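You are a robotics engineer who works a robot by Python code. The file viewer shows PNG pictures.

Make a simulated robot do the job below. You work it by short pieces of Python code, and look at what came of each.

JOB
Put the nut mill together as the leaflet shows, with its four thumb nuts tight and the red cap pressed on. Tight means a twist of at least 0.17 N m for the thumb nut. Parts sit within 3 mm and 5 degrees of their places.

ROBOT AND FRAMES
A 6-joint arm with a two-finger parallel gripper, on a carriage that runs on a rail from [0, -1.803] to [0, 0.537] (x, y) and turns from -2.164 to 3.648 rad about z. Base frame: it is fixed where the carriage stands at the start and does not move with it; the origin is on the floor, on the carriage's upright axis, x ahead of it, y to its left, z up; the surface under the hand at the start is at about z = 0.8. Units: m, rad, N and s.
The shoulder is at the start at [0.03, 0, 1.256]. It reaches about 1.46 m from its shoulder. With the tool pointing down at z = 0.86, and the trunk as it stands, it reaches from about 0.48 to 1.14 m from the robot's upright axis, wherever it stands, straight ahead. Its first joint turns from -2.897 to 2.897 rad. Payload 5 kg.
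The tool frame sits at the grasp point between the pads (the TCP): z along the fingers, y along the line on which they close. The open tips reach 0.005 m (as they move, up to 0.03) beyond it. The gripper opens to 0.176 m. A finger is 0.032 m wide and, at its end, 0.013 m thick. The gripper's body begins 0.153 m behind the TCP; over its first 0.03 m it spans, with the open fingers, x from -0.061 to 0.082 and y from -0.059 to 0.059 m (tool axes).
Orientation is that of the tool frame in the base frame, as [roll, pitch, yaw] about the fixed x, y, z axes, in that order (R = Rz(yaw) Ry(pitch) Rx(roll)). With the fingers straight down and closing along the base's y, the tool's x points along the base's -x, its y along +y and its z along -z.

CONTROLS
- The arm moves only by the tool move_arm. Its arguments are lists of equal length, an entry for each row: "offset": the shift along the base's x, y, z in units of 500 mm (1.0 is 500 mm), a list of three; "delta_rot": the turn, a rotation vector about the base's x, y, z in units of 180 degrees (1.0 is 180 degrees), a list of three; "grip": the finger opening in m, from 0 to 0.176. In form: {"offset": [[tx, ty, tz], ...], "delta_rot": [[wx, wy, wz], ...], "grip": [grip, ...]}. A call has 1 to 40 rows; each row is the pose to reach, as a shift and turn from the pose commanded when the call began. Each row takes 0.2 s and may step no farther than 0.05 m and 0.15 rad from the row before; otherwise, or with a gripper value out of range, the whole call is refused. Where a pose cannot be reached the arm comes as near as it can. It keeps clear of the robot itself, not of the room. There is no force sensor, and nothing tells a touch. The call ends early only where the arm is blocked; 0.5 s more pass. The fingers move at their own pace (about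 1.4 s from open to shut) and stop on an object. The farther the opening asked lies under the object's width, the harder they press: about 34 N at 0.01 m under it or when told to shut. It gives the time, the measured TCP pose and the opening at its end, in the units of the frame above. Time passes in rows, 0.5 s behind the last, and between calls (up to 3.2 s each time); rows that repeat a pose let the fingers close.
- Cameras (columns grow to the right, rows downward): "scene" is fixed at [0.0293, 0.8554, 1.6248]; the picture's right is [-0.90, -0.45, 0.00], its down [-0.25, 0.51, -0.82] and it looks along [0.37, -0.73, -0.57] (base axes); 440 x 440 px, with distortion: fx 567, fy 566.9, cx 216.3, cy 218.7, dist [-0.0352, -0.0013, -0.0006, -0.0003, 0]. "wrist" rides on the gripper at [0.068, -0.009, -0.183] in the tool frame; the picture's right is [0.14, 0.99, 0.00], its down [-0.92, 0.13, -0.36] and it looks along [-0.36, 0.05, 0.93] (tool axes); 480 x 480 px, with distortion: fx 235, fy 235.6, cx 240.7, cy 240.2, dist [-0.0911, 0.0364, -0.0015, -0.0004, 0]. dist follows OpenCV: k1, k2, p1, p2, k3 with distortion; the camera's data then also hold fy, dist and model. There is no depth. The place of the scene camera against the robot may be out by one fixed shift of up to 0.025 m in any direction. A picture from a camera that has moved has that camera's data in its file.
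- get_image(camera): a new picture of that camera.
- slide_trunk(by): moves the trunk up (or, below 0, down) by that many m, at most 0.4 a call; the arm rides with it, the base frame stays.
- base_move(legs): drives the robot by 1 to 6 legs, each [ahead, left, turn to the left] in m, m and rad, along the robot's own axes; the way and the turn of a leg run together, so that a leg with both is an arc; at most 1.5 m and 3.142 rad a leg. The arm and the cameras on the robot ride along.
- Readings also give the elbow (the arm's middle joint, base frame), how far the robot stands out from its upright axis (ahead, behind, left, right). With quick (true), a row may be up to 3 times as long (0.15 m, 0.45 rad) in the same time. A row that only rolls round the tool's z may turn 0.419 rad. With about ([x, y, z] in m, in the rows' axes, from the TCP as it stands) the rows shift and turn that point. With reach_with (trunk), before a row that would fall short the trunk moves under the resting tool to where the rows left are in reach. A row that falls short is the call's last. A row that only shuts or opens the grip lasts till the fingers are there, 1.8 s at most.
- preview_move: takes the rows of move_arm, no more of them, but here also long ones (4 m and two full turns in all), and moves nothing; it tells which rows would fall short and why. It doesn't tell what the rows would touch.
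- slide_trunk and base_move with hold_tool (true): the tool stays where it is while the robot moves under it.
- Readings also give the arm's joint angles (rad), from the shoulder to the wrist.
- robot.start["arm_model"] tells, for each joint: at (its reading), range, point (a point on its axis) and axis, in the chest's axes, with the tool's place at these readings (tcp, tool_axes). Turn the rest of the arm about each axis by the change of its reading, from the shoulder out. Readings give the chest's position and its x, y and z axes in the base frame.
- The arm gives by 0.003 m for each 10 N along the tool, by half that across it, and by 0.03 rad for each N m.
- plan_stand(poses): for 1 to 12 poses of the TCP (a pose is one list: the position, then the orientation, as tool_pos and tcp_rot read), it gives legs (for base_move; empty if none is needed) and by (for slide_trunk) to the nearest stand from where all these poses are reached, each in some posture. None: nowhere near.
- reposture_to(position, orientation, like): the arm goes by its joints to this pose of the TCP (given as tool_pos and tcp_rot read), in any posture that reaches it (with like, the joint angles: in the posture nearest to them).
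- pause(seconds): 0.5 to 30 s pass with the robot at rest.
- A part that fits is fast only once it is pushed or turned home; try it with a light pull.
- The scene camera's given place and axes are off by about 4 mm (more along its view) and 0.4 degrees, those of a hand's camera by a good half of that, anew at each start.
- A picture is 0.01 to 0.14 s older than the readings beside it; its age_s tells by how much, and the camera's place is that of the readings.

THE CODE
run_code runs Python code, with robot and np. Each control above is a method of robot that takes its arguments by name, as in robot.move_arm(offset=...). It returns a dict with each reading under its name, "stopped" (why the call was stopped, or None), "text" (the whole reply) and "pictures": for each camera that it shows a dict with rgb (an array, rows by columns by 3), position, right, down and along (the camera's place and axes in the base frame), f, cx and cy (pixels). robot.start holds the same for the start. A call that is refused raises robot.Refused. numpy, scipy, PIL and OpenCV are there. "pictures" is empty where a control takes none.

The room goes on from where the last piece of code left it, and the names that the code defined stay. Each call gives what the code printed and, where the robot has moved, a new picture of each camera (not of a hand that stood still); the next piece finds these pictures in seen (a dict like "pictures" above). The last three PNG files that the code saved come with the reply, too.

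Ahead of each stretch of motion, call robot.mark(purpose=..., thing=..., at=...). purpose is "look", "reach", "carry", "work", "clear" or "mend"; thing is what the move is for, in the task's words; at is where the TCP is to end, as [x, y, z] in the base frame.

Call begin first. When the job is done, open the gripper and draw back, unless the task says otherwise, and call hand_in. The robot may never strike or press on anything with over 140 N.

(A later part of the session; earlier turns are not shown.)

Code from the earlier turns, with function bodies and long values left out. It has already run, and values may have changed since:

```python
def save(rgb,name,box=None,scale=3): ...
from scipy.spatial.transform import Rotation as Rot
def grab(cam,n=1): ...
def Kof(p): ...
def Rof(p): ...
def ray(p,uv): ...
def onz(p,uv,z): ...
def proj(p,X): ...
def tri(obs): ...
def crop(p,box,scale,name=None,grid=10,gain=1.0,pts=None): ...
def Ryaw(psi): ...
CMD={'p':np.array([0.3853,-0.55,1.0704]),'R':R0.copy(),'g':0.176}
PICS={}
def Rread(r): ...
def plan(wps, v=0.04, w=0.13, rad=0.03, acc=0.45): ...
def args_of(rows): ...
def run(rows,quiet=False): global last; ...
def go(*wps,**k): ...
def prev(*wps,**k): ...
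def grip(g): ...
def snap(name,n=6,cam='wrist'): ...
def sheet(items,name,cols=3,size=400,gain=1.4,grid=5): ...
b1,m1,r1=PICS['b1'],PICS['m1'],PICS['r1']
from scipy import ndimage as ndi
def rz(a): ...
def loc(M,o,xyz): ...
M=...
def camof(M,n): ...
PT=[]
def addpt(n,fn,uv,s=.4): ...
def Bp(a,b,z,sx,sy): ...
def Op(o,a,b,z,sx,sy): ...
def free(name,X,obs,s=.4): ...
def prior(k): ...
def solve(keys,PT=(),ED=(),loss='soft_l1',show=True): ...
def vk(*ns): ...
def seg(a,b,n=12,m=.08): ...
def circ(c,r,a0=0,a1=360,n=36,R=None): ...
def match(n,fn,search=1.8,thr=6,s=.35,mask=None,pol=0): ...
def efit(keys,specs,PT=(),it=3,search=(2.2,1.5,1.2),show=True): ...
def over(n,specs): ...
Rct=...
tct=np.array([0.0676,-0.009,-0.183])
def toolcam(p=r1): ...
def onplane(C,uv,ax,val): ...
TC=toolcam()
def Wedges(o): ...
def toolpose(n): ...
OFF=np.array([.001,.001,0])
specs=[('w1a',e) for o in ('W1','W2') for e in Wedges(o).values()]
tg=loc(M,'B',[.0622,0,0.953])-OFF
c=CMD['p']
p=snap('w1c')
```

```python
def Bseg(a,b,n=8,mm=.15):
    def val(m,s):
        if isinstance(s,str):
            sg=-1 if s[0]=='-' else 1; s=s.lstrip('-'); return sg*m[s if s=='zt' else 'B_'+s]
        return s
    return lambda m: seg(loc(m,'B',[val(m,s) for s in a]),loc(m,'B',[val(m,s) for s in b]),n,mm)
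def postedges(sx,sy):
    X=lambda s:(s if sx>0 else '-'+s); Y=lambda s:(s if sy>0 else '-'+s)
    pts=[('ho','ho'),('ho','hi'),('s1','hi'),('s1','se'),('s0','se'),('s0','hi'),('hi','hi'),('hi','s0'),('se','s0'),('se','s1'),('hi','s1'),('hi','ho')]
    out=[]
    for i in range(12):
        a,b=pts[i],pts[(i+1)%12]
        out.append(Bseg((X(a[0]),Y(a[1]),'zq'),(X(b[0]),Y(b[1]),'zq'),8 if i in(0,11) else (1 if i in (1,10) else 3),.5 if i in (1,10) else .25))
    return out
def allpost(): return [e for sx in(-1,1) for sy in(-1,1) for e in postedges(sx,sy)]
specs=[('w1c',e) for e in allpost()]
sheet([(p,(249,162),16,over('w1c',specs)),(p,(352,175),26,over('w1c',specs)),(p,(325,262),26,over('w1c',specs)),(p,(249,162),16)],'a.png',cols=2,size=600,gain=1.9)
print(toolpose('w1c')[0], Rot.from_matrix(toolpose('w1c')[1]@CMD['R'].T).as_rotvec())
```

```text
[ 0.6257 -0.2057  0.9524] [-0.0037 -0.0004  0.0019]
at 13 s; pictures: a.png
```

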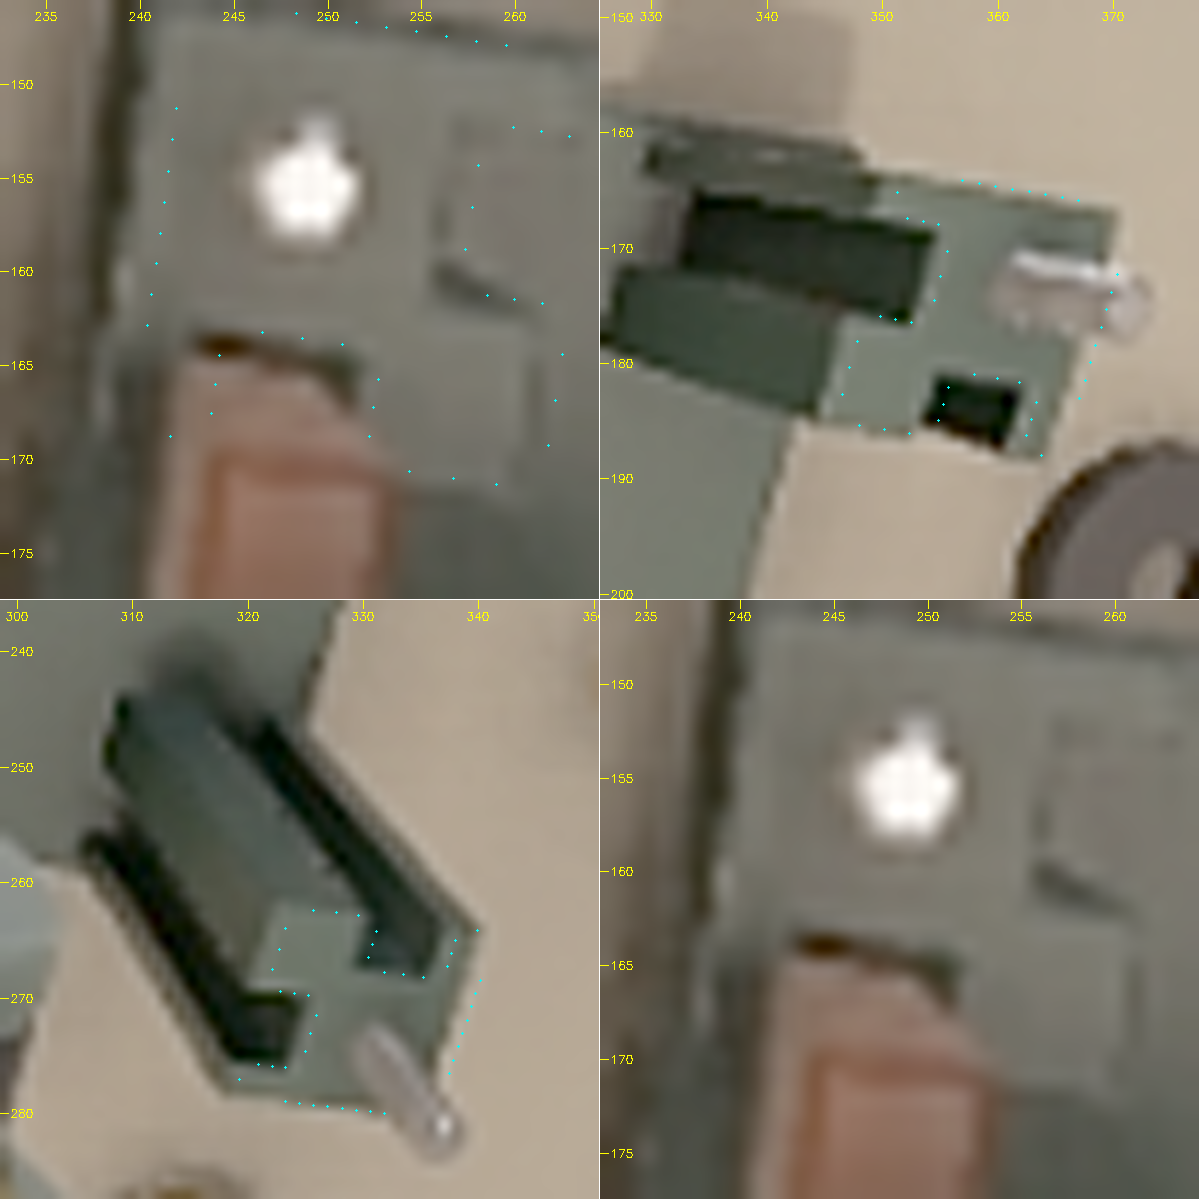

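```python
def prior(k):
    if k.startswith('cw'): return .0025 if int(k[2])<3 else .004
    if k.startswith('cs'): return .015 if int(k[2])<3 else .007
    if k.startswith('v_'): return .0012 if int(k[-1])<3 else .0015
def toolcam(p=None,m=None):
    m=M if m is None else m
    d=np.array([m[f'cw{i}'] for i in range(6)]); R=Rct@Rot.from_rotvec(d[3:]).as_matrix(); q=dict(r1); q.update(position=tct+Rct@d[:3],right=R[:,0],down=R[:,1],along=R[:,2]); return q
def toolpose(n,m=None):
    m=M if m is None else m
    C=camof(m,n); T=toolcam(m=m); R=Rof(C)@Rof(T).T
    return np.array(C['position'])-R@np.array(T['position']),R
def intool(n,fn):
    def g(m):
        p,R=toolpose(n,m); return fn(m)@R.T+p
    return g
def join(fs): return lambda m: np.concatenate([f(m) for f in fs])
def plateedges(z='zp'): return [Bseg(('hb','-hb',z),('hb','hb',z),14,.22),Bseg(('-hb','-hb',z),('-hb','hb',z),14,.22),Bseg(('-hb','hb',z),('hb','hb',z),14,.22),Bseg(('-hb','-hb',z),('hb','-hb',z),14,.22)]
M.update({'v_w1c_0':-.0017,'H_x':0.,'H_y':0.,'H_a':0.,'H_z':.005,'H_h':.06,'W_ht':.004})
def Hp(m,x,y,z): return loc(m,'H',[x,y,m['H_z']+z])
def heldwall():
    L=lambda m:m['W_hl']; t=.004
    return {'yp':lambda m:seg(Hp(m,-L(m),t,0),Hp(m,L(m),t,0),30,.03),'ym':lambda m:seg(Hp(m,-L(m),-t,0),Hp(m,L(m),-t,0),30,.03),
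     'xp':lambda m:seg(Hp(m,L(m),-t,0),Hp(m,L(m),t,0),4,.25),'xm':lambda m:seg(Hp(m,-L(m),-t,0),Hp(m,-L(m),t,0),4,.25),
     'bxp':lambda m:seg(Hp(m,L(m),-t,m['H_h']),Hp(m,L(m),t,m['H_h']),4,.25),'bym':lambda m:seg(Hp(m,L(m),-t,m['H_h']),Hp(m,0.0,-t,m['H_h']),10,.05)}
SP={}
SP['b1']=[('b1',join(allpost()+plateedges()))]
SP['m1']=[('m1',join(postedges(1,1)+postedges(-1,1)+[plateedges('zt')[2],plateedges()[0]]))]
SP['w1c']=[('w1c',join(postedges(-1,-1)+postedges(-1,1)+[postedges(1,-1)[i] for i in (3,5,6,7,8)]+[plateedges()[i] for i in (1,3)]),dict(thr=4))]
# fingertips tie the camera's sideways place to the gripper
for nm,uv,y in [('r1',(226.2,208.3),-.0138),('r1',(256.3,212.6),.0138),('w0',(134.3,202.7),-.088),('w0',(345,231.6),.088)]:
    k='tip_'+nm; M.setdefault(k,.025 if nm=='r1' else .003); addpt(nm,intool(nm,lambda m,y=y,k=k:np.array([.016,y,m[k]])),uv,.7)
addpt('w1c',Bp('st','st','zs',1,-1),(248.9,155.7),.3); addpt('w1c',Bp('st','st','zs',-1,-1),(371,175.2),.5); addpt('w1c',Bp('st','st','zs',-1,1),(336.6,281.8),.5)
def Fp(name): return lambda m:np.array([m[name+'_x'],m[name+'_y'],m[name+'_z']])
for k,uv in {'nutD':(208,136.7),'washer':(399.7,77.6),'black':(375.6,199.2)}.items(): pass
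keysB=[k for k in M if k[0] in 'BTDc' or k=='zt' or k.startswith('tip') or k.split('_')[0] in ('nutA','nutB','nutC','nutD','boss','sieve','lid','washer','black','bush','crankeye')]+vk('w0','b1','m1','r1','w1c')
import time; t0=time.time()
ED=efit(keysB,SP['b1']+SP['m1']+SP['w1c'],[q for q in PT],it=2,search=(1.8,1.2))
print(time.time()-t0)
```

```text
rms 0.65 n 814 zt=802.2±1.3, B_x=561.3±0.6, B_y=-206.3±0.7, B_a=-0.8±1.6, B_hb=73.6±0.2, B_zp=816.9±1.2, B_ho=70.8±0.2, B_hi=47.2±0.1, B_zq=879.2±1.0, B_s0=57.3±0.2, B_s1=66.5±0.2, B_se=53.7±0.2, B_st=62.4±0.2, B_zs=899.0±1.0, T_x=418.0±0.6, T_y=164.8±0.5, T_a=7.0±3.1, T_h=75.4±0.4, T_z=811.0±0.8, T_st=62.7±0.3, D_x=599.7±0.6, D_y=38.7±0.6, D_a=-249.3±5.7, D_hx=45.0±0.5, D_hy=61.7±0.5, D_z=854.6±1.4, cw0=0.3±0.4, cw1=0.5±0.6, cw2=-0.6±1.0, cw3=-1.6±1.4, cw4=1.8±1.3, cw5=1.9±1.6, cs0=14.8±4.0, cs1=-11.2±3.6, cs2=2.7±3.4, cs3=-1.7±2.8, cs4=-8.1±3.0, cs5=-1.3±2.7, nutA_x=641.3±2.2, nutA_y=-628.3±1.8, nutA_z=809.6±2.8, boss_x=744.0±2.5, boss_y=-604.4±1.8, boss_z=817.4±2.6, sieve_x=849.1±2.7, sieve_y=-564.1±1.9, sieve_z=805.8±2.6, lid_x=736.6±2.1, lid_y=-482.1±1.5, lid_z=814.8±2.2, washer_x=447.4±1.0, washer_y=-387.9±1.1, washer_z=804.4±1.6, nutB_x=370.3±1.0, nutB_y=-393.3±1.1, nutB_z=812.7±1.6, black_x=430.6±0.9, black_y=-235.8±0.9, black_z=808.8±1.5, nutC_x=433.4±0.8, nutC_y=-168.5±0.9, nutC_z=813.1±1.5, bush_x=479.0±0.6, bush_y=-70.6±0.7, bush_z=816.0±1.3, nutD_x=676.4±1.3, nutD_y=-284.4±1.0, nutD_z=812.1±1.7, crankeye_x=404.4±1.1, crankeye_y=-445.5±1.2, crankeye_z=811.4±1.6, tip_r1=23.3±2.5, tip_w0=0.9±1.4, v_w0_0=0.0±1.0, v_w0_1=0.1±1.1, v_w0_2=0.1±1.0, v_w0_3=0.1±1.3, v_w0_4=-0.0±1.4, v_w0_5=-0.0±1.3, v_b1_0=1.2±0.7, v_b1_1=0.2±0.7, v_b1_2=-0.6±0.7, v_b1_3=-0.2±1.2, v_b1_4=1.1±1.3, v_b1_5=0.3±1.0, v_m1_0=-0.4±0.5, v_m1_1=-0.4±0.7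, v_m1_2=0.1±0.7, v_m1_3=-0.4±1.4, v_m1_4=0.2±1.2, v_m1_5=-0.1±1.0, v_r1_0=0.1±0.6, v_r1_1=-0.4±0.6, v_r1_2=0.9±0.9, v_r1_3=-0.1±1.4, v_r1_4=0.1±1.4, v_r1_5=-0.3±1.4, v_w1c_0=-1.3±0.8, v_w1c_1=-0.6±0.8, v_w1c_2=-0.3±0.7, v_w1c_3=2.1±1.6, v_w1c_4=1.2±1.6, v_w1c_5=-0.3±1.0
5.3654162883758545
at 13 s; pictures: none, as the robot has not moved
```

```python
def wallfit(n,keys=('H_x','H_y','H_a')):
    E=heldwall(); msk=lambda u:(u[1]<208 or u[1]>262)
    sp=[(n,intool(n,join([E['yp']])),dict(mask=msk)),(n,intool(n,join([E['ym']])),dict(mask=lambda u:u[1]>262)),(n,intool(n,join([E['xp'],E['xm'],E['bxp'],E['bym']])),dict(mask=msk,thr=4))]
    efit(list(keys),sp); return sp
sp=wallfit('w1c',('H_x','H_y','H_a','H_z'))
def wallerr(n,slot):
    p,R=toolpose(n)
    for z in (0,M['H_h']):
        e=[((Hp(M,s*M['W_hl'],0,z)@R.T+p)-loc(M,'B',[0,0,0]))@rz(M['B_a']) for s in (1,-1)]
        print('wall ends in base frame',np.round(np.array(e)*1e3,2).tolist())
    return np.array(e)
print('slot centre',(M['B_s0']+M['B_s1'])/2); e=wallerr('w1c',0)
specs=SP['w1c']+sp
sheet([(p,(249,162),16,over('w1c',specs)),(p,(352,175),26,over('w1c',specs)),(p,(325,262),26,over('w1c',specs)),(p,(235,275),16,over('w1c',specs))],'a.png',cols=2,size=600,gain=1.9)
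```

```text
rms 1.33 n 47 H_x=-0.0±0.2, H_y=0.3±0.1, H_a=-12.6±2.1, H_z=5.2±0.5
slot centre 0.061900921420602883
wall ends in base frame [[63.25, -52.26, 947.22], [61.85, 53.29, 947.05]]
wall ends in base frame [[63.2, -52.36, 887.22], [61.8, 53.19, 887.05]]
at 13 s; pictures: a.png
```

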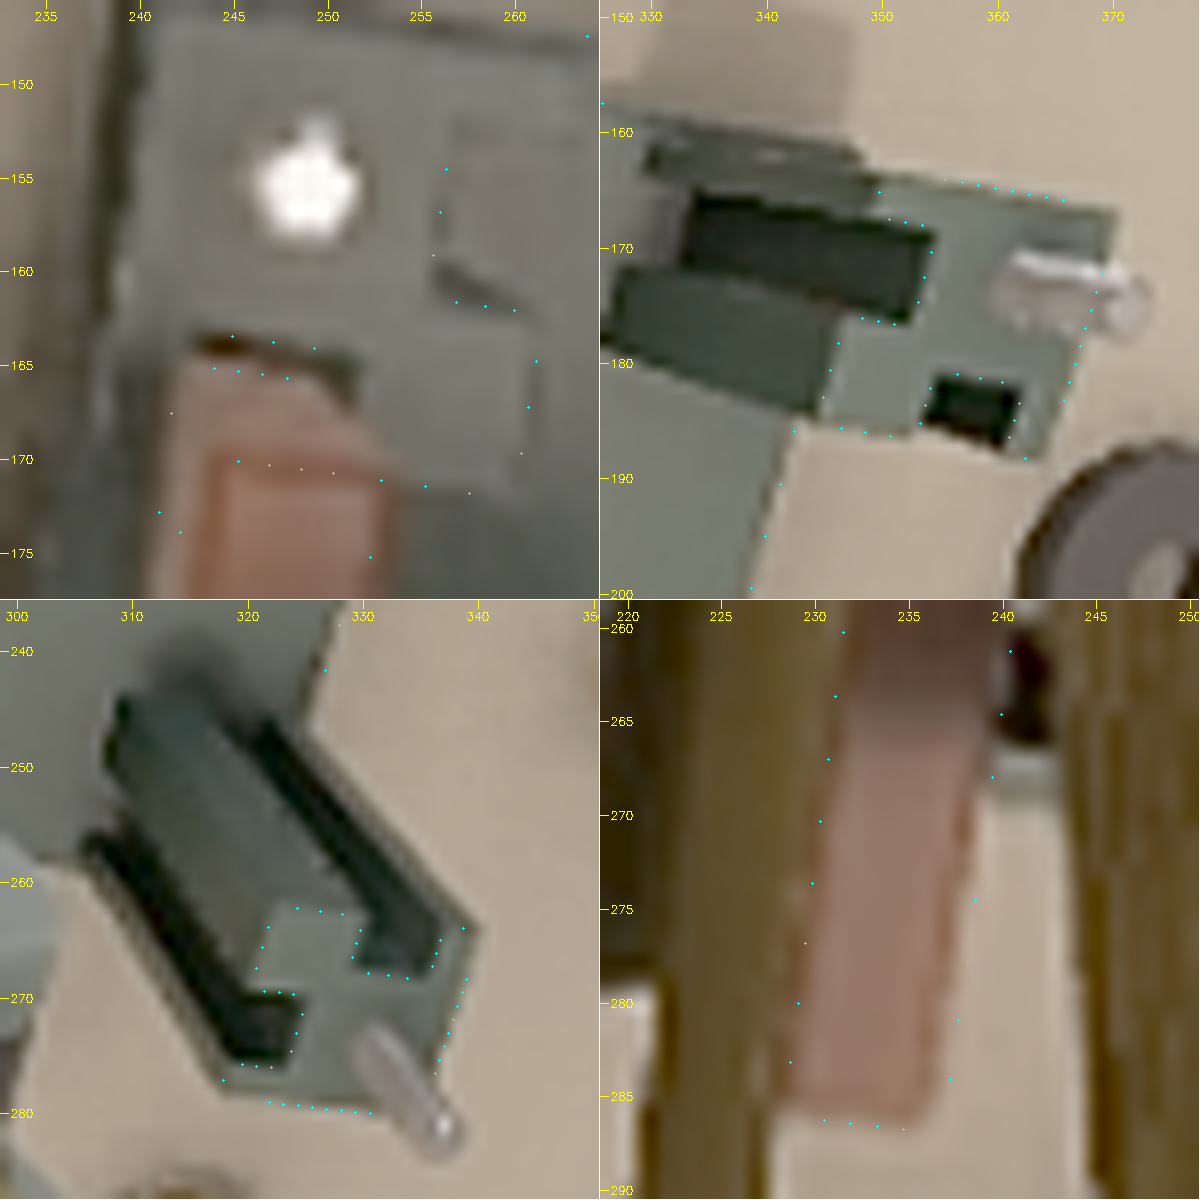

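```python
c=CMD['p']+[-.0008,-.00045,0]
go(dict(p=c+[0,0,-.005],v=.004),dict(p=c+[0,0,-.014],v=.005),rad=.001)
p=snap('w1d')
sheet([(PICS['w1c'],(249,168),18),(p,(249,168),18),(PICS['w1c'],(240,225),80),(p,(240,225),80)],'a.png',cols=2,size=600,gain=1.9)
```

```text
t 14.0 rows 4 pos [0.622, -0.2078, 0.9399] err mm [0.6 0.4 0.9] rot mrad [-2.   2.6  2.5] open 0.0078 j [0.337, 0.719, 0.0, 2.159, -0.009, 0.265, -1.899] chest z 1.2553
at 14 s; pictures: scene, wrist, a.png
```

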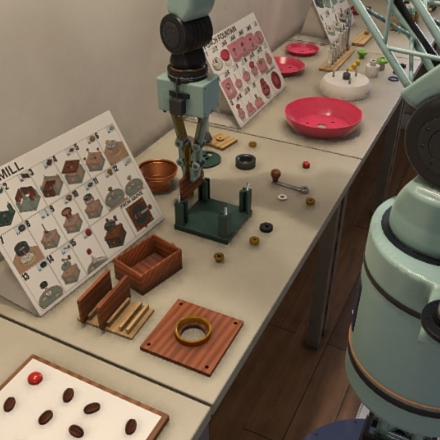

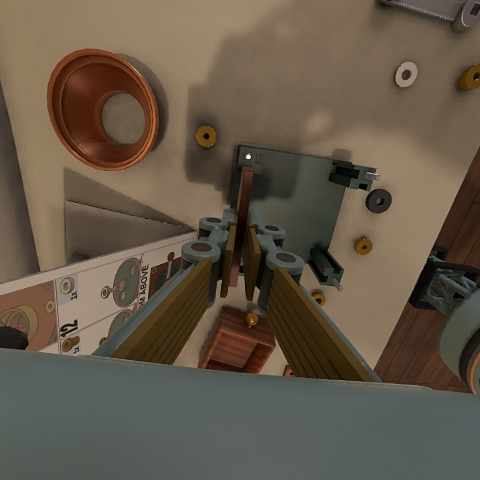

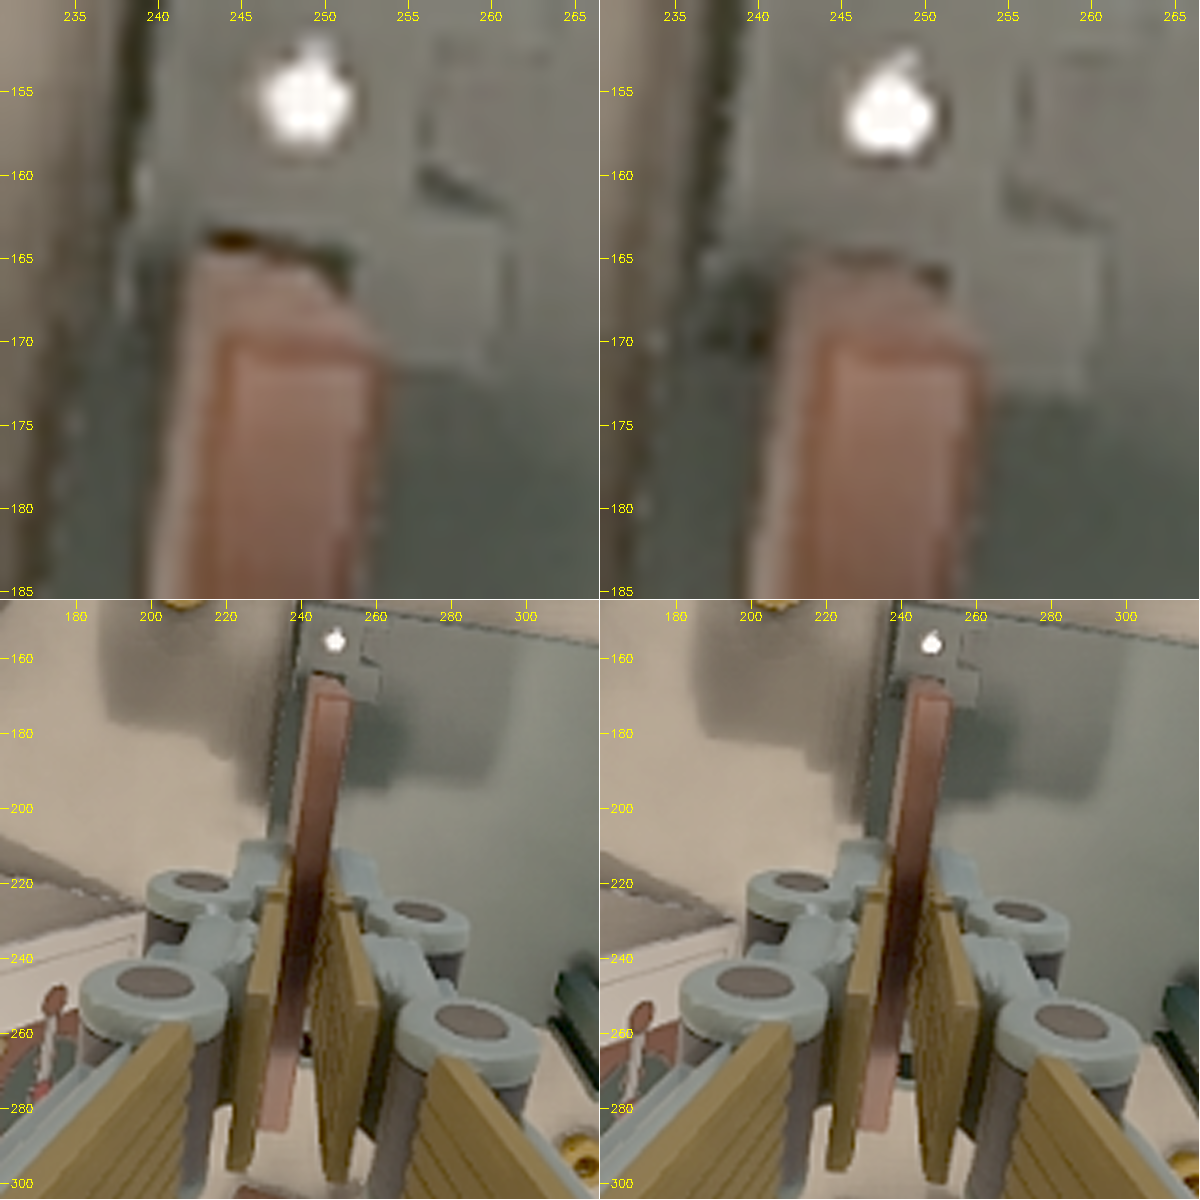

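```python
c=CMD['p'].copy(); c[2]=.8835
go(dict(p=c,v=.015))
p=snap('w1e')
def localize(n,fs,init=None,show=True,mask=None,search=(2.5,1.5,1.2),keys=(),thr=4,pts=()):
    if init is not None:
        for i in range(3): M[f'v_{n}_{i}']=init[i]
    sp=[(n,join(fs),dict(thr=thr,mask=mask))]; efit(vk(n)+list(keys),sp,PT=pts,search=search,show=show); return sp
def seed(n):
    # start from the mean of command, reading and picture pose
    for k in vk(n): M[k]=0.
    p=PICS[n]; t=toolpose(n)[0]; g=(t+np.array(p['read']['tool_pos'])+p['cmd']['p'])/3
    for i in range(3): M[f'v_{n}_{i}']=(g-t)[i]
seed('w1e')
SP['w1e']=localize('w1e',postedges(-1,-1)+postedges(-1,1)+[postedges(1,-1)[i] for i in (5,6,7,8)]+[plateedges()[i] for i in (1,3)])
M.update(H_a=0.,H_y=0.0003); wallerr('w1e',0); print(toolpose('w1e')[0])
E=heldwall(); specs=SP['w1e']+[('w1e',intool('w1e',join(list(E.values())[:4])))]
sheet([(p,(252,168),25,over('w1e',specs)),(p,(235,280),25,over('w1e',specs)),(p,(310,230),110,over('w1e',specs)),(grab('scene',4),(200,200),45)],'a.png',cols=2,size=600,gain=1.9)
```

```text
t 15.3 rows 5 pos [0.6219, -0.2084, 0.8834] err mm [ 0.5 -0.2 -0.1] rot mrad [-2.   2.6  2.5] open 0.0078 j [0.337, 0.808, 0.0, 2.157, -0.012, 0.176, -1.895] chest z 1.2553  
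rms 0.61 n 135 v_w1e_0=-0.9±0.3, v_w1e_1=0.2±0.3, v_w1e_2=-0.1±0.2, v_w1e_3=0.9±1.0, v_w1e_4=1.3±1.2, v_w1e_5=-1.6±0.8
wall ends in base frame [[61.12, -53.03, 877.97], [61.17, 52.53, 877.8]]
wall ends in base frame [[61.03, -53.12, 817.97], [61.09, 52.44, 817.8]]
[ 0.6227 -0.2066  0.8831]
at 15 s; pictures: scene, wrist, a.png
```

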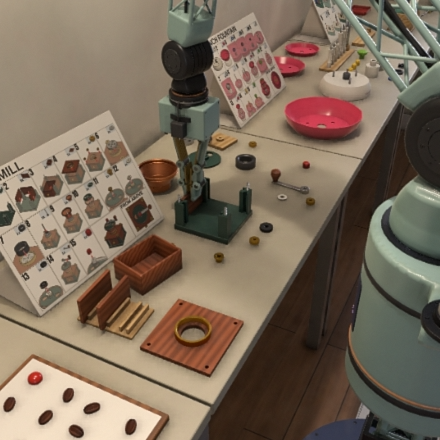

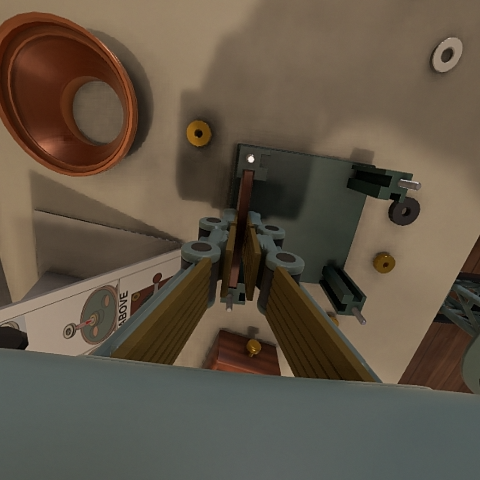

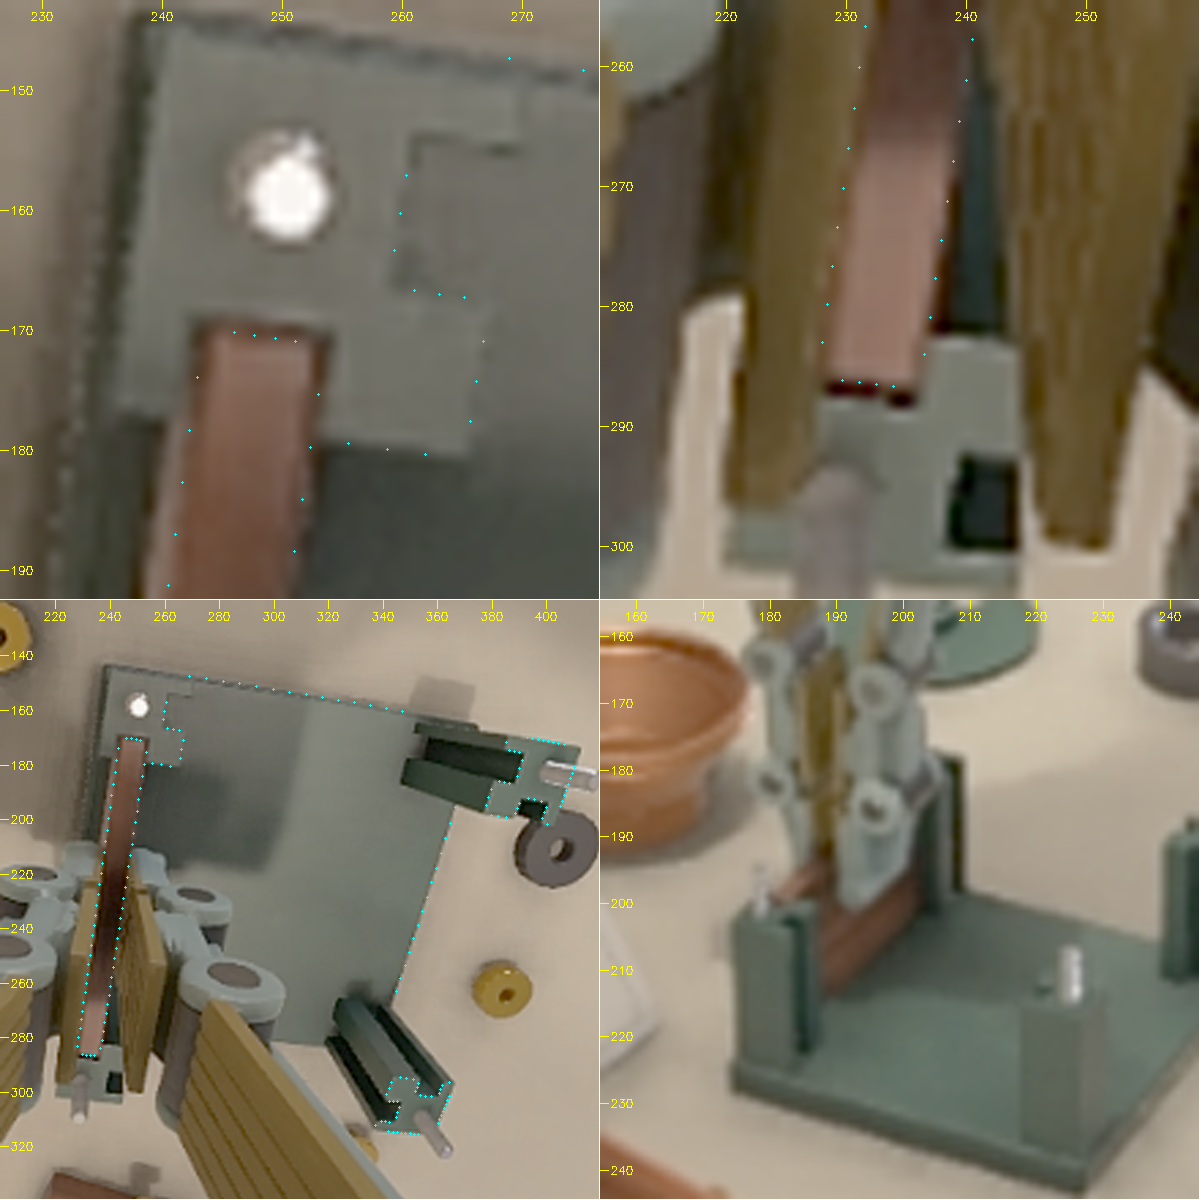

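```python
robot.mark(purpose='clear',thing='wall panel',at=[CMD['p'][0],CMD['p'][1],.95])
grip(.028)
tg=np.array([M['W2_x'],M['W2_y'],0.874])-OFF
robot.mark(purpose='reach',thing='wall panel',at=tg.tolist())
c=CMD['p'].copy()
go(dict(p=[c[0],c[1],.96]),dict(p=[tg[0],tg[1],.945],yaw=92,v=.048),dict(p=tg,v=.025),rad=.03)
p=snap('w2a'); seed('w2a')
specs=[('w2a',e) for o in ('W2','W3') for e in Wedges(o).values()]
sheet([(p,(240,215),90,over('w2a',specs))],'a.png',cols=1,size=800)
```

```text
t 16.0 rows 1 pos [0.6219, -0.2084, 0.8835] err mm [ 0.5 -0.2  0. ] rot mrad [-2.   2.6  2.5] open 0.0277 j [0.337, 0.808, 0.0, 2.157, -0.01, 0.178, -1.897] chest z 1.2553  
t 19.5 rows 15 pos [0.586, 0.1827, 0.8758] err mm [ 0.2 -0.7  1.8] rot mrad [-1.1  1.6  1.9] open 0.0277 j [-0.318, 0.806, 0.0, 2.244, -0.01, 0.094, -1.279] chest z 1.2554
at 19 s; pictures: scene, wrist, a.png
```

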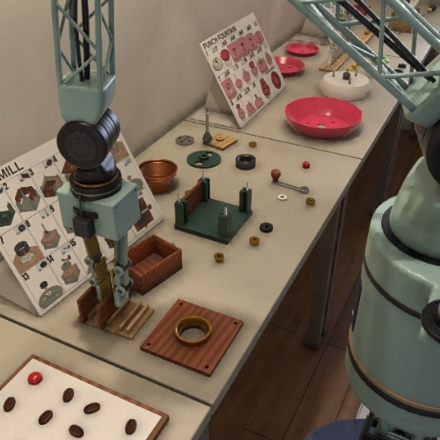

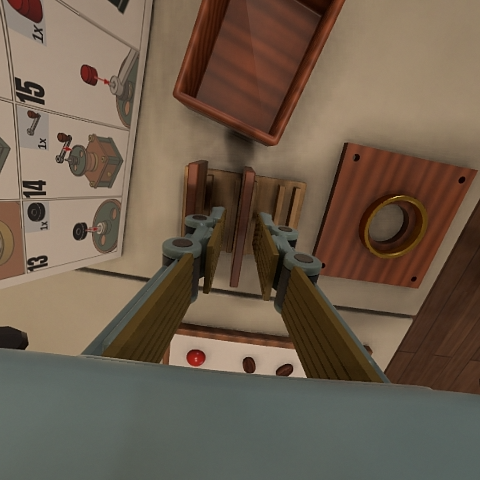

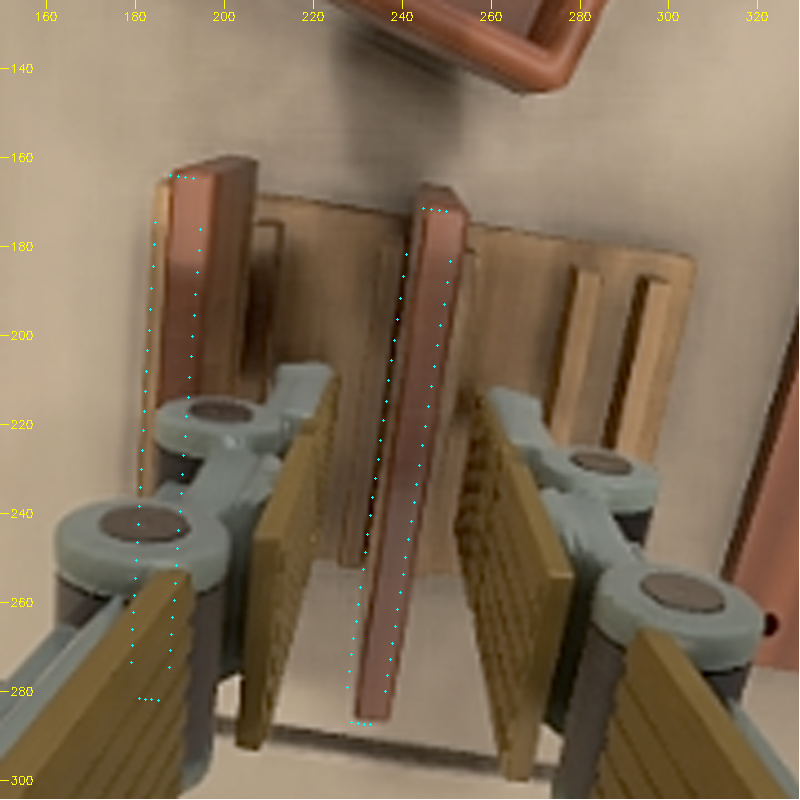

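```python
run([(CMD['p']+[-.001,0,0],CMD['R'],0.0)]*2)
tg=loc(M,'B',[0,-.0619,0.953])-OFF
robot.mark(purpose='carry',thing='wall panel',at=[tg[0],tg[1],0.884])
c=CMD['p'].copy()
go(dict(p=c+[0,0,.03],v=.025),dict(p=[c[0],c[1],.98]),dict(p=[tg[0],tg[1],.99],yaw=0,v=.048,w=.145),dict(p=tg,v=.02),rad=.025)
p=snap('w2c'); seed('w2c')
SP['w2c']=localize('w2c',postedges(-1,1)+postedges(1,1)+[postedges(-1,-1)[i] for i in (0,2,3,4,5,6,11)]+[plateedges()[i] for i in (1,2)])
def wallfit(n,keys=('H_x','H_y','H_z')):
    E=heldwall(); msk=lambda u:(u[1]<208 or u[1]>262)
    sp=[(n,intool(n,join([E['yp']])),dict(mask=msk)),(n,intool(n,join([E['ym']])),dict(mask=lambda u:u[1]>262)),(n,intool(n,join([E['xp'],E['xm'],E['bxp'],E['bym']])),dict(mask=msk,thr=4))]
    efit(list(keys),sp,search=(1.5,1,1)); return sp
sp=wallfit('w2c'); wallerr('w2c',0); print(toolpose('w2c')[0])
specs=SP['w2c']+sp
sheet([(p,(249,162),16,over('w2c',specs)),(p,(352,175),26,over('w2c',specs)),(p,(325,262),26,over('w2c',specs)),(p,(235,275),16,over('w2c',specs))],'a.png',cols=2,size=600,gain=1.9)
```

```text
t 20.0 rows 2 pos [0.5851, 0.1831, 0.8753] err mm [ 0.3 -0.3  1.3] rot mrad [-1.1  1.6  1.9] open 0.0081 j [-0.319, 0.806, 0.0, 2.248, -0.012, 0.089, -1.278] chest z 1.2553  
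t 24.2 rows 18 pos [0.5615, -0.2685, 0.9521] err mm [ 1.3  0.7 -0.9] rot mrad [-1.6 -0.   0.6] open 0.0081 j [0.468, 0.677, 0.0, 2.232, -0.01, 0.232, -0.457] chest z 1.2553  
rms 0.78 n 155 v_w2c_0=-0.1±0.3, v_w2c_1=0.5±0.3, v_w2c_2=0.5±0.3, v_w2c_3=0.3±1.2, v_w2c_4=-0.5±1.1, v_w2c_5=-0.7±0.7
rms 0.8 n 42 H_x=0.5±0.1, H_y=0.1±0.1, H_z=4.2±0.4
wall ends in base frame [[-52.9, -60.57, 948.5], [52.65, -60.64, 948.56]]
wall ends in base frame [[-52.87, -60.74, 888.5], [52.69, -60.82, 888.56]]
[ 0.5615 -0.267   0.9528]
at 24 s; pictures: scene, wrist, a.png
```

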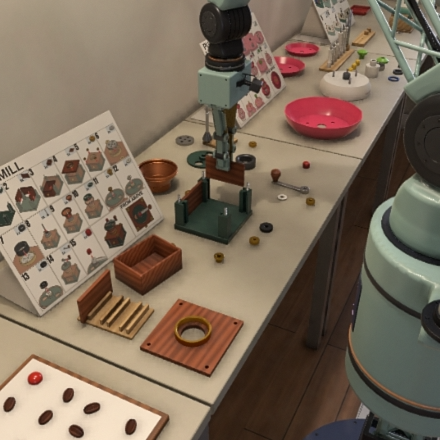

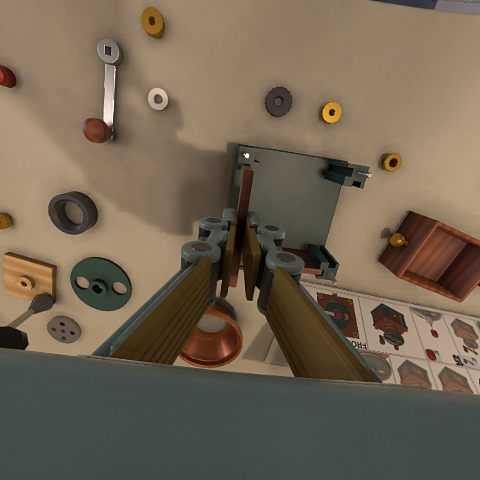

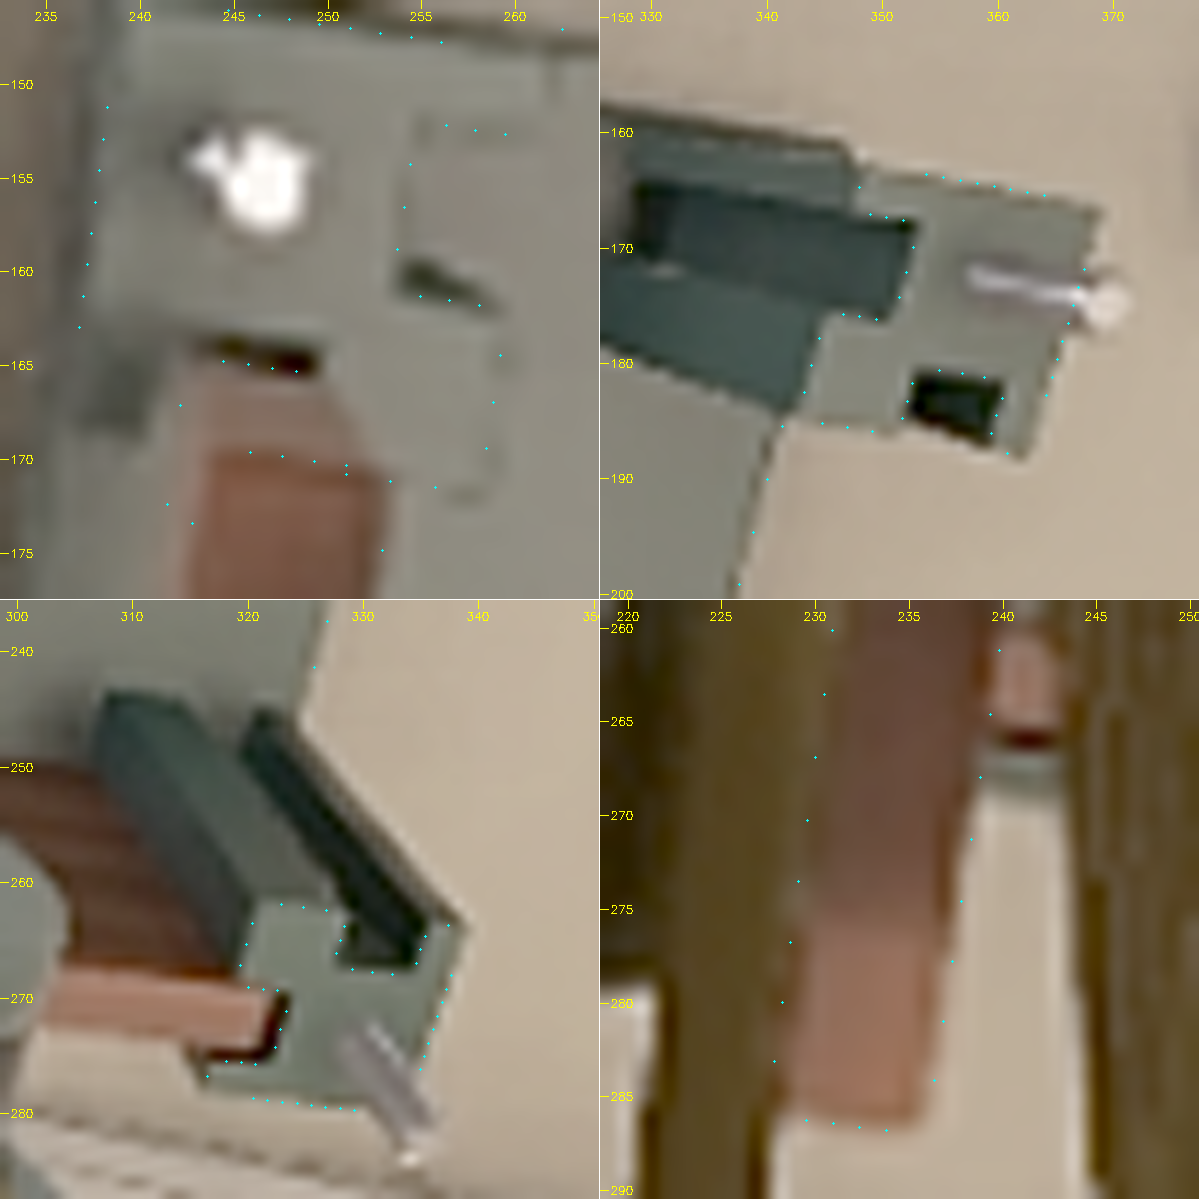

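```python
c=CMD['p']+[0,-.0012,0]
go(dict(p=c+[0,0,-.005],v=.004),dict(p=c+[0,0,-.015],v=.005),rad=.001)
p=snap('w2d'); seed('w2d')
SP['w2d']=localize('w2d',postedges(-1,1)+postedges(1,1)+[postedges(-1,-1)[i] for i in (0,2,3,4,5,6,11)]+[plateedges()[i] for i in (1,2)])
sp=wallfit('w2d'); wallerr('w2d',0); print(toolpose('w2d')[0])
sheet([(PICS['w2c'],(249,168),18),(p,(249,168),18),(PICS['w2c'],(240,275),18),(p,(240,275),18)],'a.png',cols=2,size=450,gain=1.9)
```

```text
t 25.4 rows 4 pos [0.5619, -0.2704, 0.9381] err mm [1.7 0.  0.1] rot mrad [-1.6  1.   0.6] open 0.0081 j [0.469, 0.703, 0.0, 2.229, -0.012, 0.211, -0.457] chest z 1.2553  
rms 0.74 n 155 v_w2d_0=-0.2±0.3, v_w2d_1=0.7±0.3, v_w2d_2=-0.8±0.3, v_w2d_3=0.1±1.2, v_w2d_4=-1.8±1.2, v_w2d_5=-0.7±0.7
rms 0.85 n 44 H_x=0.4±0.1, H_y=0.1±0.1, H_z=4.4±0.4
wall ends in base frame [[-52.31, -62.2, 933.11], [53.25, -62.31, 932.93]]
wall ends in base frame [[-52.41, -62.25, 873.11], [53.15, -62.36, 872.93]]
[ 0.5621 -0.2687  0.9374]
at 25 s; pictures: scene, wrist, a.png
```

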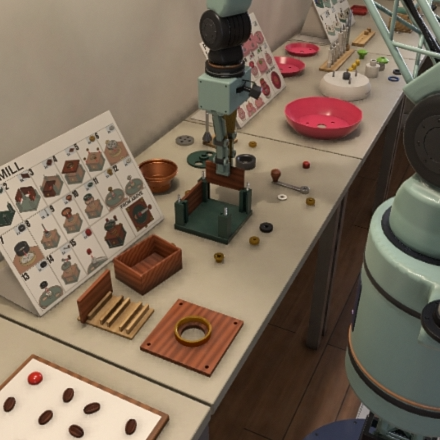

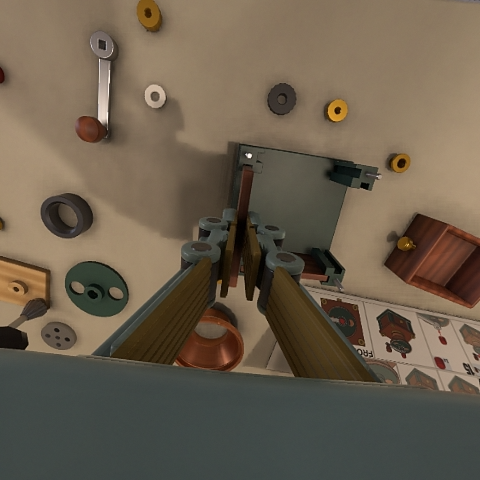

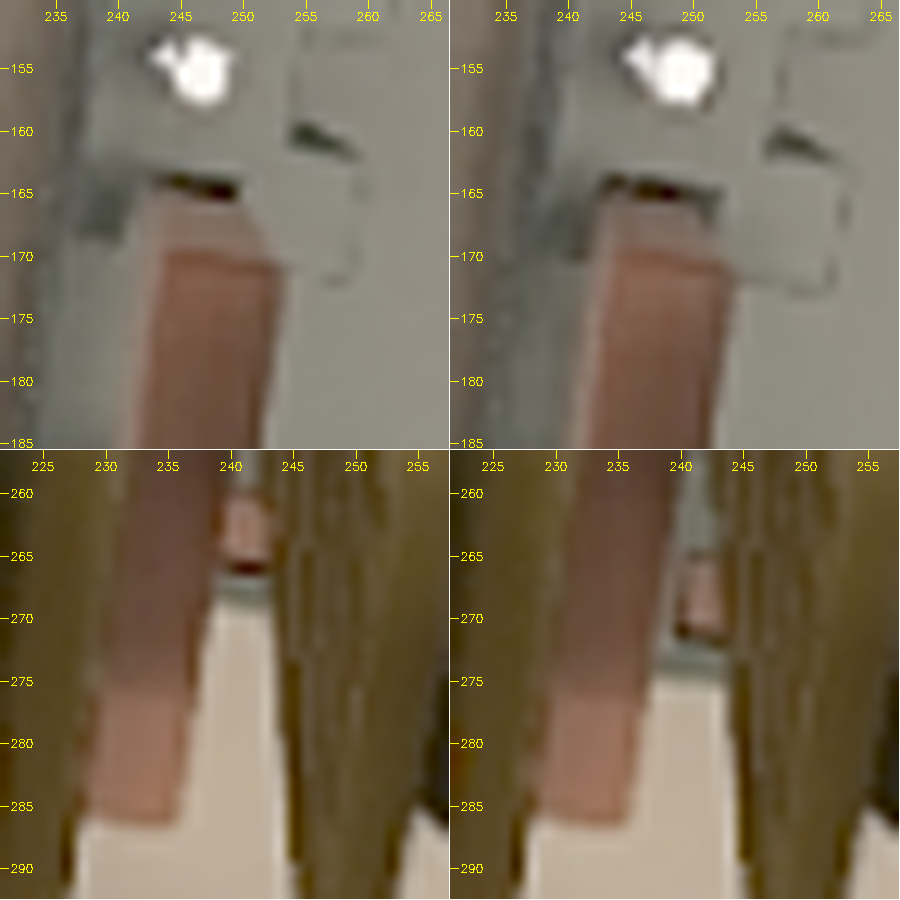

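```python
c=CMD['p']+[-.0003,.0002,0]; c[2]=.8825
go(dict(p=c,v=.015))
p=snap('w2e',3)
robot.mark(purpose='clear',thing='wall panel',at=[CMD['p'][0],CMD['p'][1],.95])
grip(.028); snap('w2f')
tg=np.array([M['W3_x']-.001,M['W3_y'],0.874])-OFF
robot.mark(purpose='reach',thing='wall panel',at=tg.tolist())
c=CMD['p'].copy()
go(dict(p=[c[0],c[1],.965]),dict(p=[tg[0],tg[1],.945],yaw=92,v=.048,w=.145),dict(p=tg,v=.025),rad=.03)
p=snap('w3a'); seed('w3a')
specs=[('w3a',e) for o in ('W3',) for e in Wedges(o).values()]
sheet([(p,(240,215),90,over('w3a',specs)),(PICS['w2f'],(300,230),120)],'a.png',cols=2,size=700)
```

```text
t 26.8 rows 5 pos [0.5591, -0.2711, 0.8837] err mm [-0.8 -0.9  1.2] rot mrad [-1.6 -0.   0.6] open 0.0081 j [0.471, 0.796, 0.0, 2.231, -0.016, 0.117, -0.454] chest z 1.2553  
t 27.4 rows 1 pos [0.5594, -0.2713, 0.8835] err mm [-0.5 -1.1  1. ] rot mrad [-1.6 -0.   0.6] open 0.0278 j [0.471, 0.796, 0.0, 2.231, -0.016, 0.115, -0.454] chest z 1.2553  
t 31.4 rows 18 pos [0.6315, 0.1855, 0.8739] err mm [ 2.   0.  -0.1] rot mrad [-0.1  1.6 -0.1] open 0.0278 j [-0.3, 0.824, 0.0, 2.152, -0.002, 0.168, -1.304] chest z 1.2553
at 31 s; pictures: scene, wrist, a.png
```

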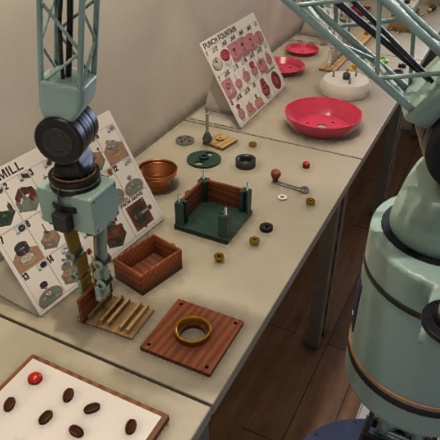

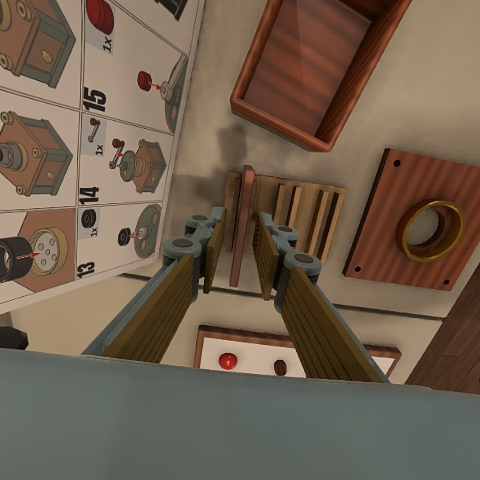

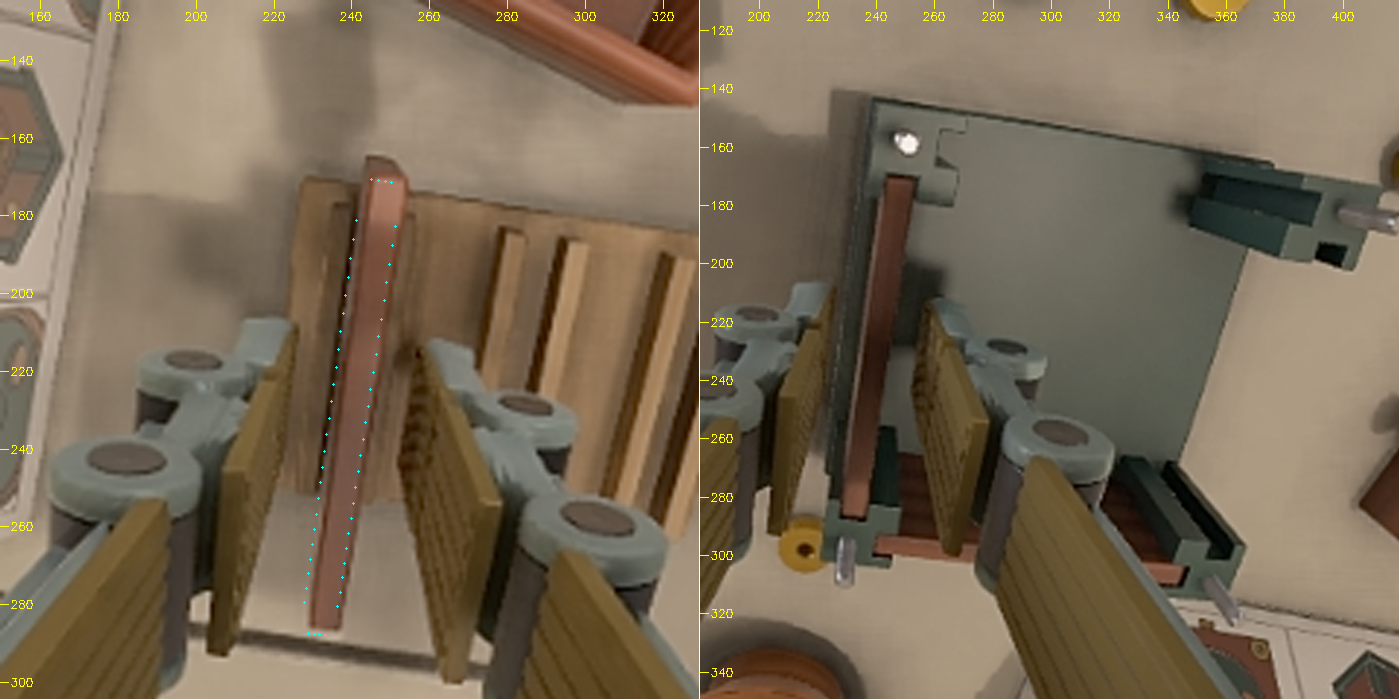

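```python
run([(CMD['p']+[-.001,0,0],CMD['R'],0.0)]*2)
tg=loc(M,'B',[0,.0619,0.953])-[.001,.002,0]
robot.mark(purpose='carry',thing='wall panel',at=[tg[0],tg[1],0.883])
c=CMD['p'].copy()
go(dict(p=c+[0,0,.03],v=.025),dict(p=[c[0],c[1],.98]),dict(p=[tg[0],tg[1],.99],yaw=0,v=.048,w=.145),dict(p=tg,v=.02),rad=.025)
p=snap('w3c'); seed('w3c')
fs3=postedges(-1,-1)+[postedges(1,-1)[i] for i in (0,5,6,11)]+[postedges(-1,1)[i] for i in (0,2,3,4,5,6,11)]+[plateedges()[i] for i in (1,)]
SP['w3c']=localize('w3c',fs3)
sp=wallfit('w3c'); wallerr('w3c',0); print(toolpose('w3c')[0])
specs=SP['w3c']+sp
sheet([(p,(245,162),16,over('w3c',specs)),(p,(135,145),26,over('w3c',specs)),(p,(135,250),26,over('w3c',specs)),(p,(235,275),16,over('w3c',specs))],'a.png',cols=2,size=600,gain=1.9)
```

```text
t 31.9 rows 2 pos [0.6293, 0.1848, 0.8743] err mm [ 0.8 -0.7  0.3] rot mrad [-0.1  1.6 -0.1] open 0.0081 j [-0.3, 0.824, 0.0, 2.154, -0.002, 0.164, -1.304] chest z 1.2553  
t 35.9 rows 18 pos [0.5624, -0.1455, 0.953] err mm [2.1 0.9 0. ] rot mrad [-3.6 -2.  -3.6] open 0.0081 j [0.267, 0.656, 0.0, 2.328, -0.016, 0.155, -0.25] chest z 1.2553  
rms 0.59 n 121 v_w3c_0=-0.3±0.3, v_w3c_1=-0.4±0.4, v_w3c_2=-0.8±0.3, v_w3c_3=0.2±1.4, v_w3c_4=-0.5±1.1, v_w3c_5=0.2±0.7
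rms 0.98 n 46 H_x=0.5±0.1, H_y=0.3±0.1, H_z=3.8±0.4
wall ends in base frame [[-52.18, 62.02, 947.89], [53.38, 61.9, 948.05]]
wall ends in base frame [[-52.09, 61.82, 887.89], [53.47, 61.69, 888.05]]
[ 0.5624 -0.1446  0.9518]
at 36 s; pictures: scene, wrist, a.png
```

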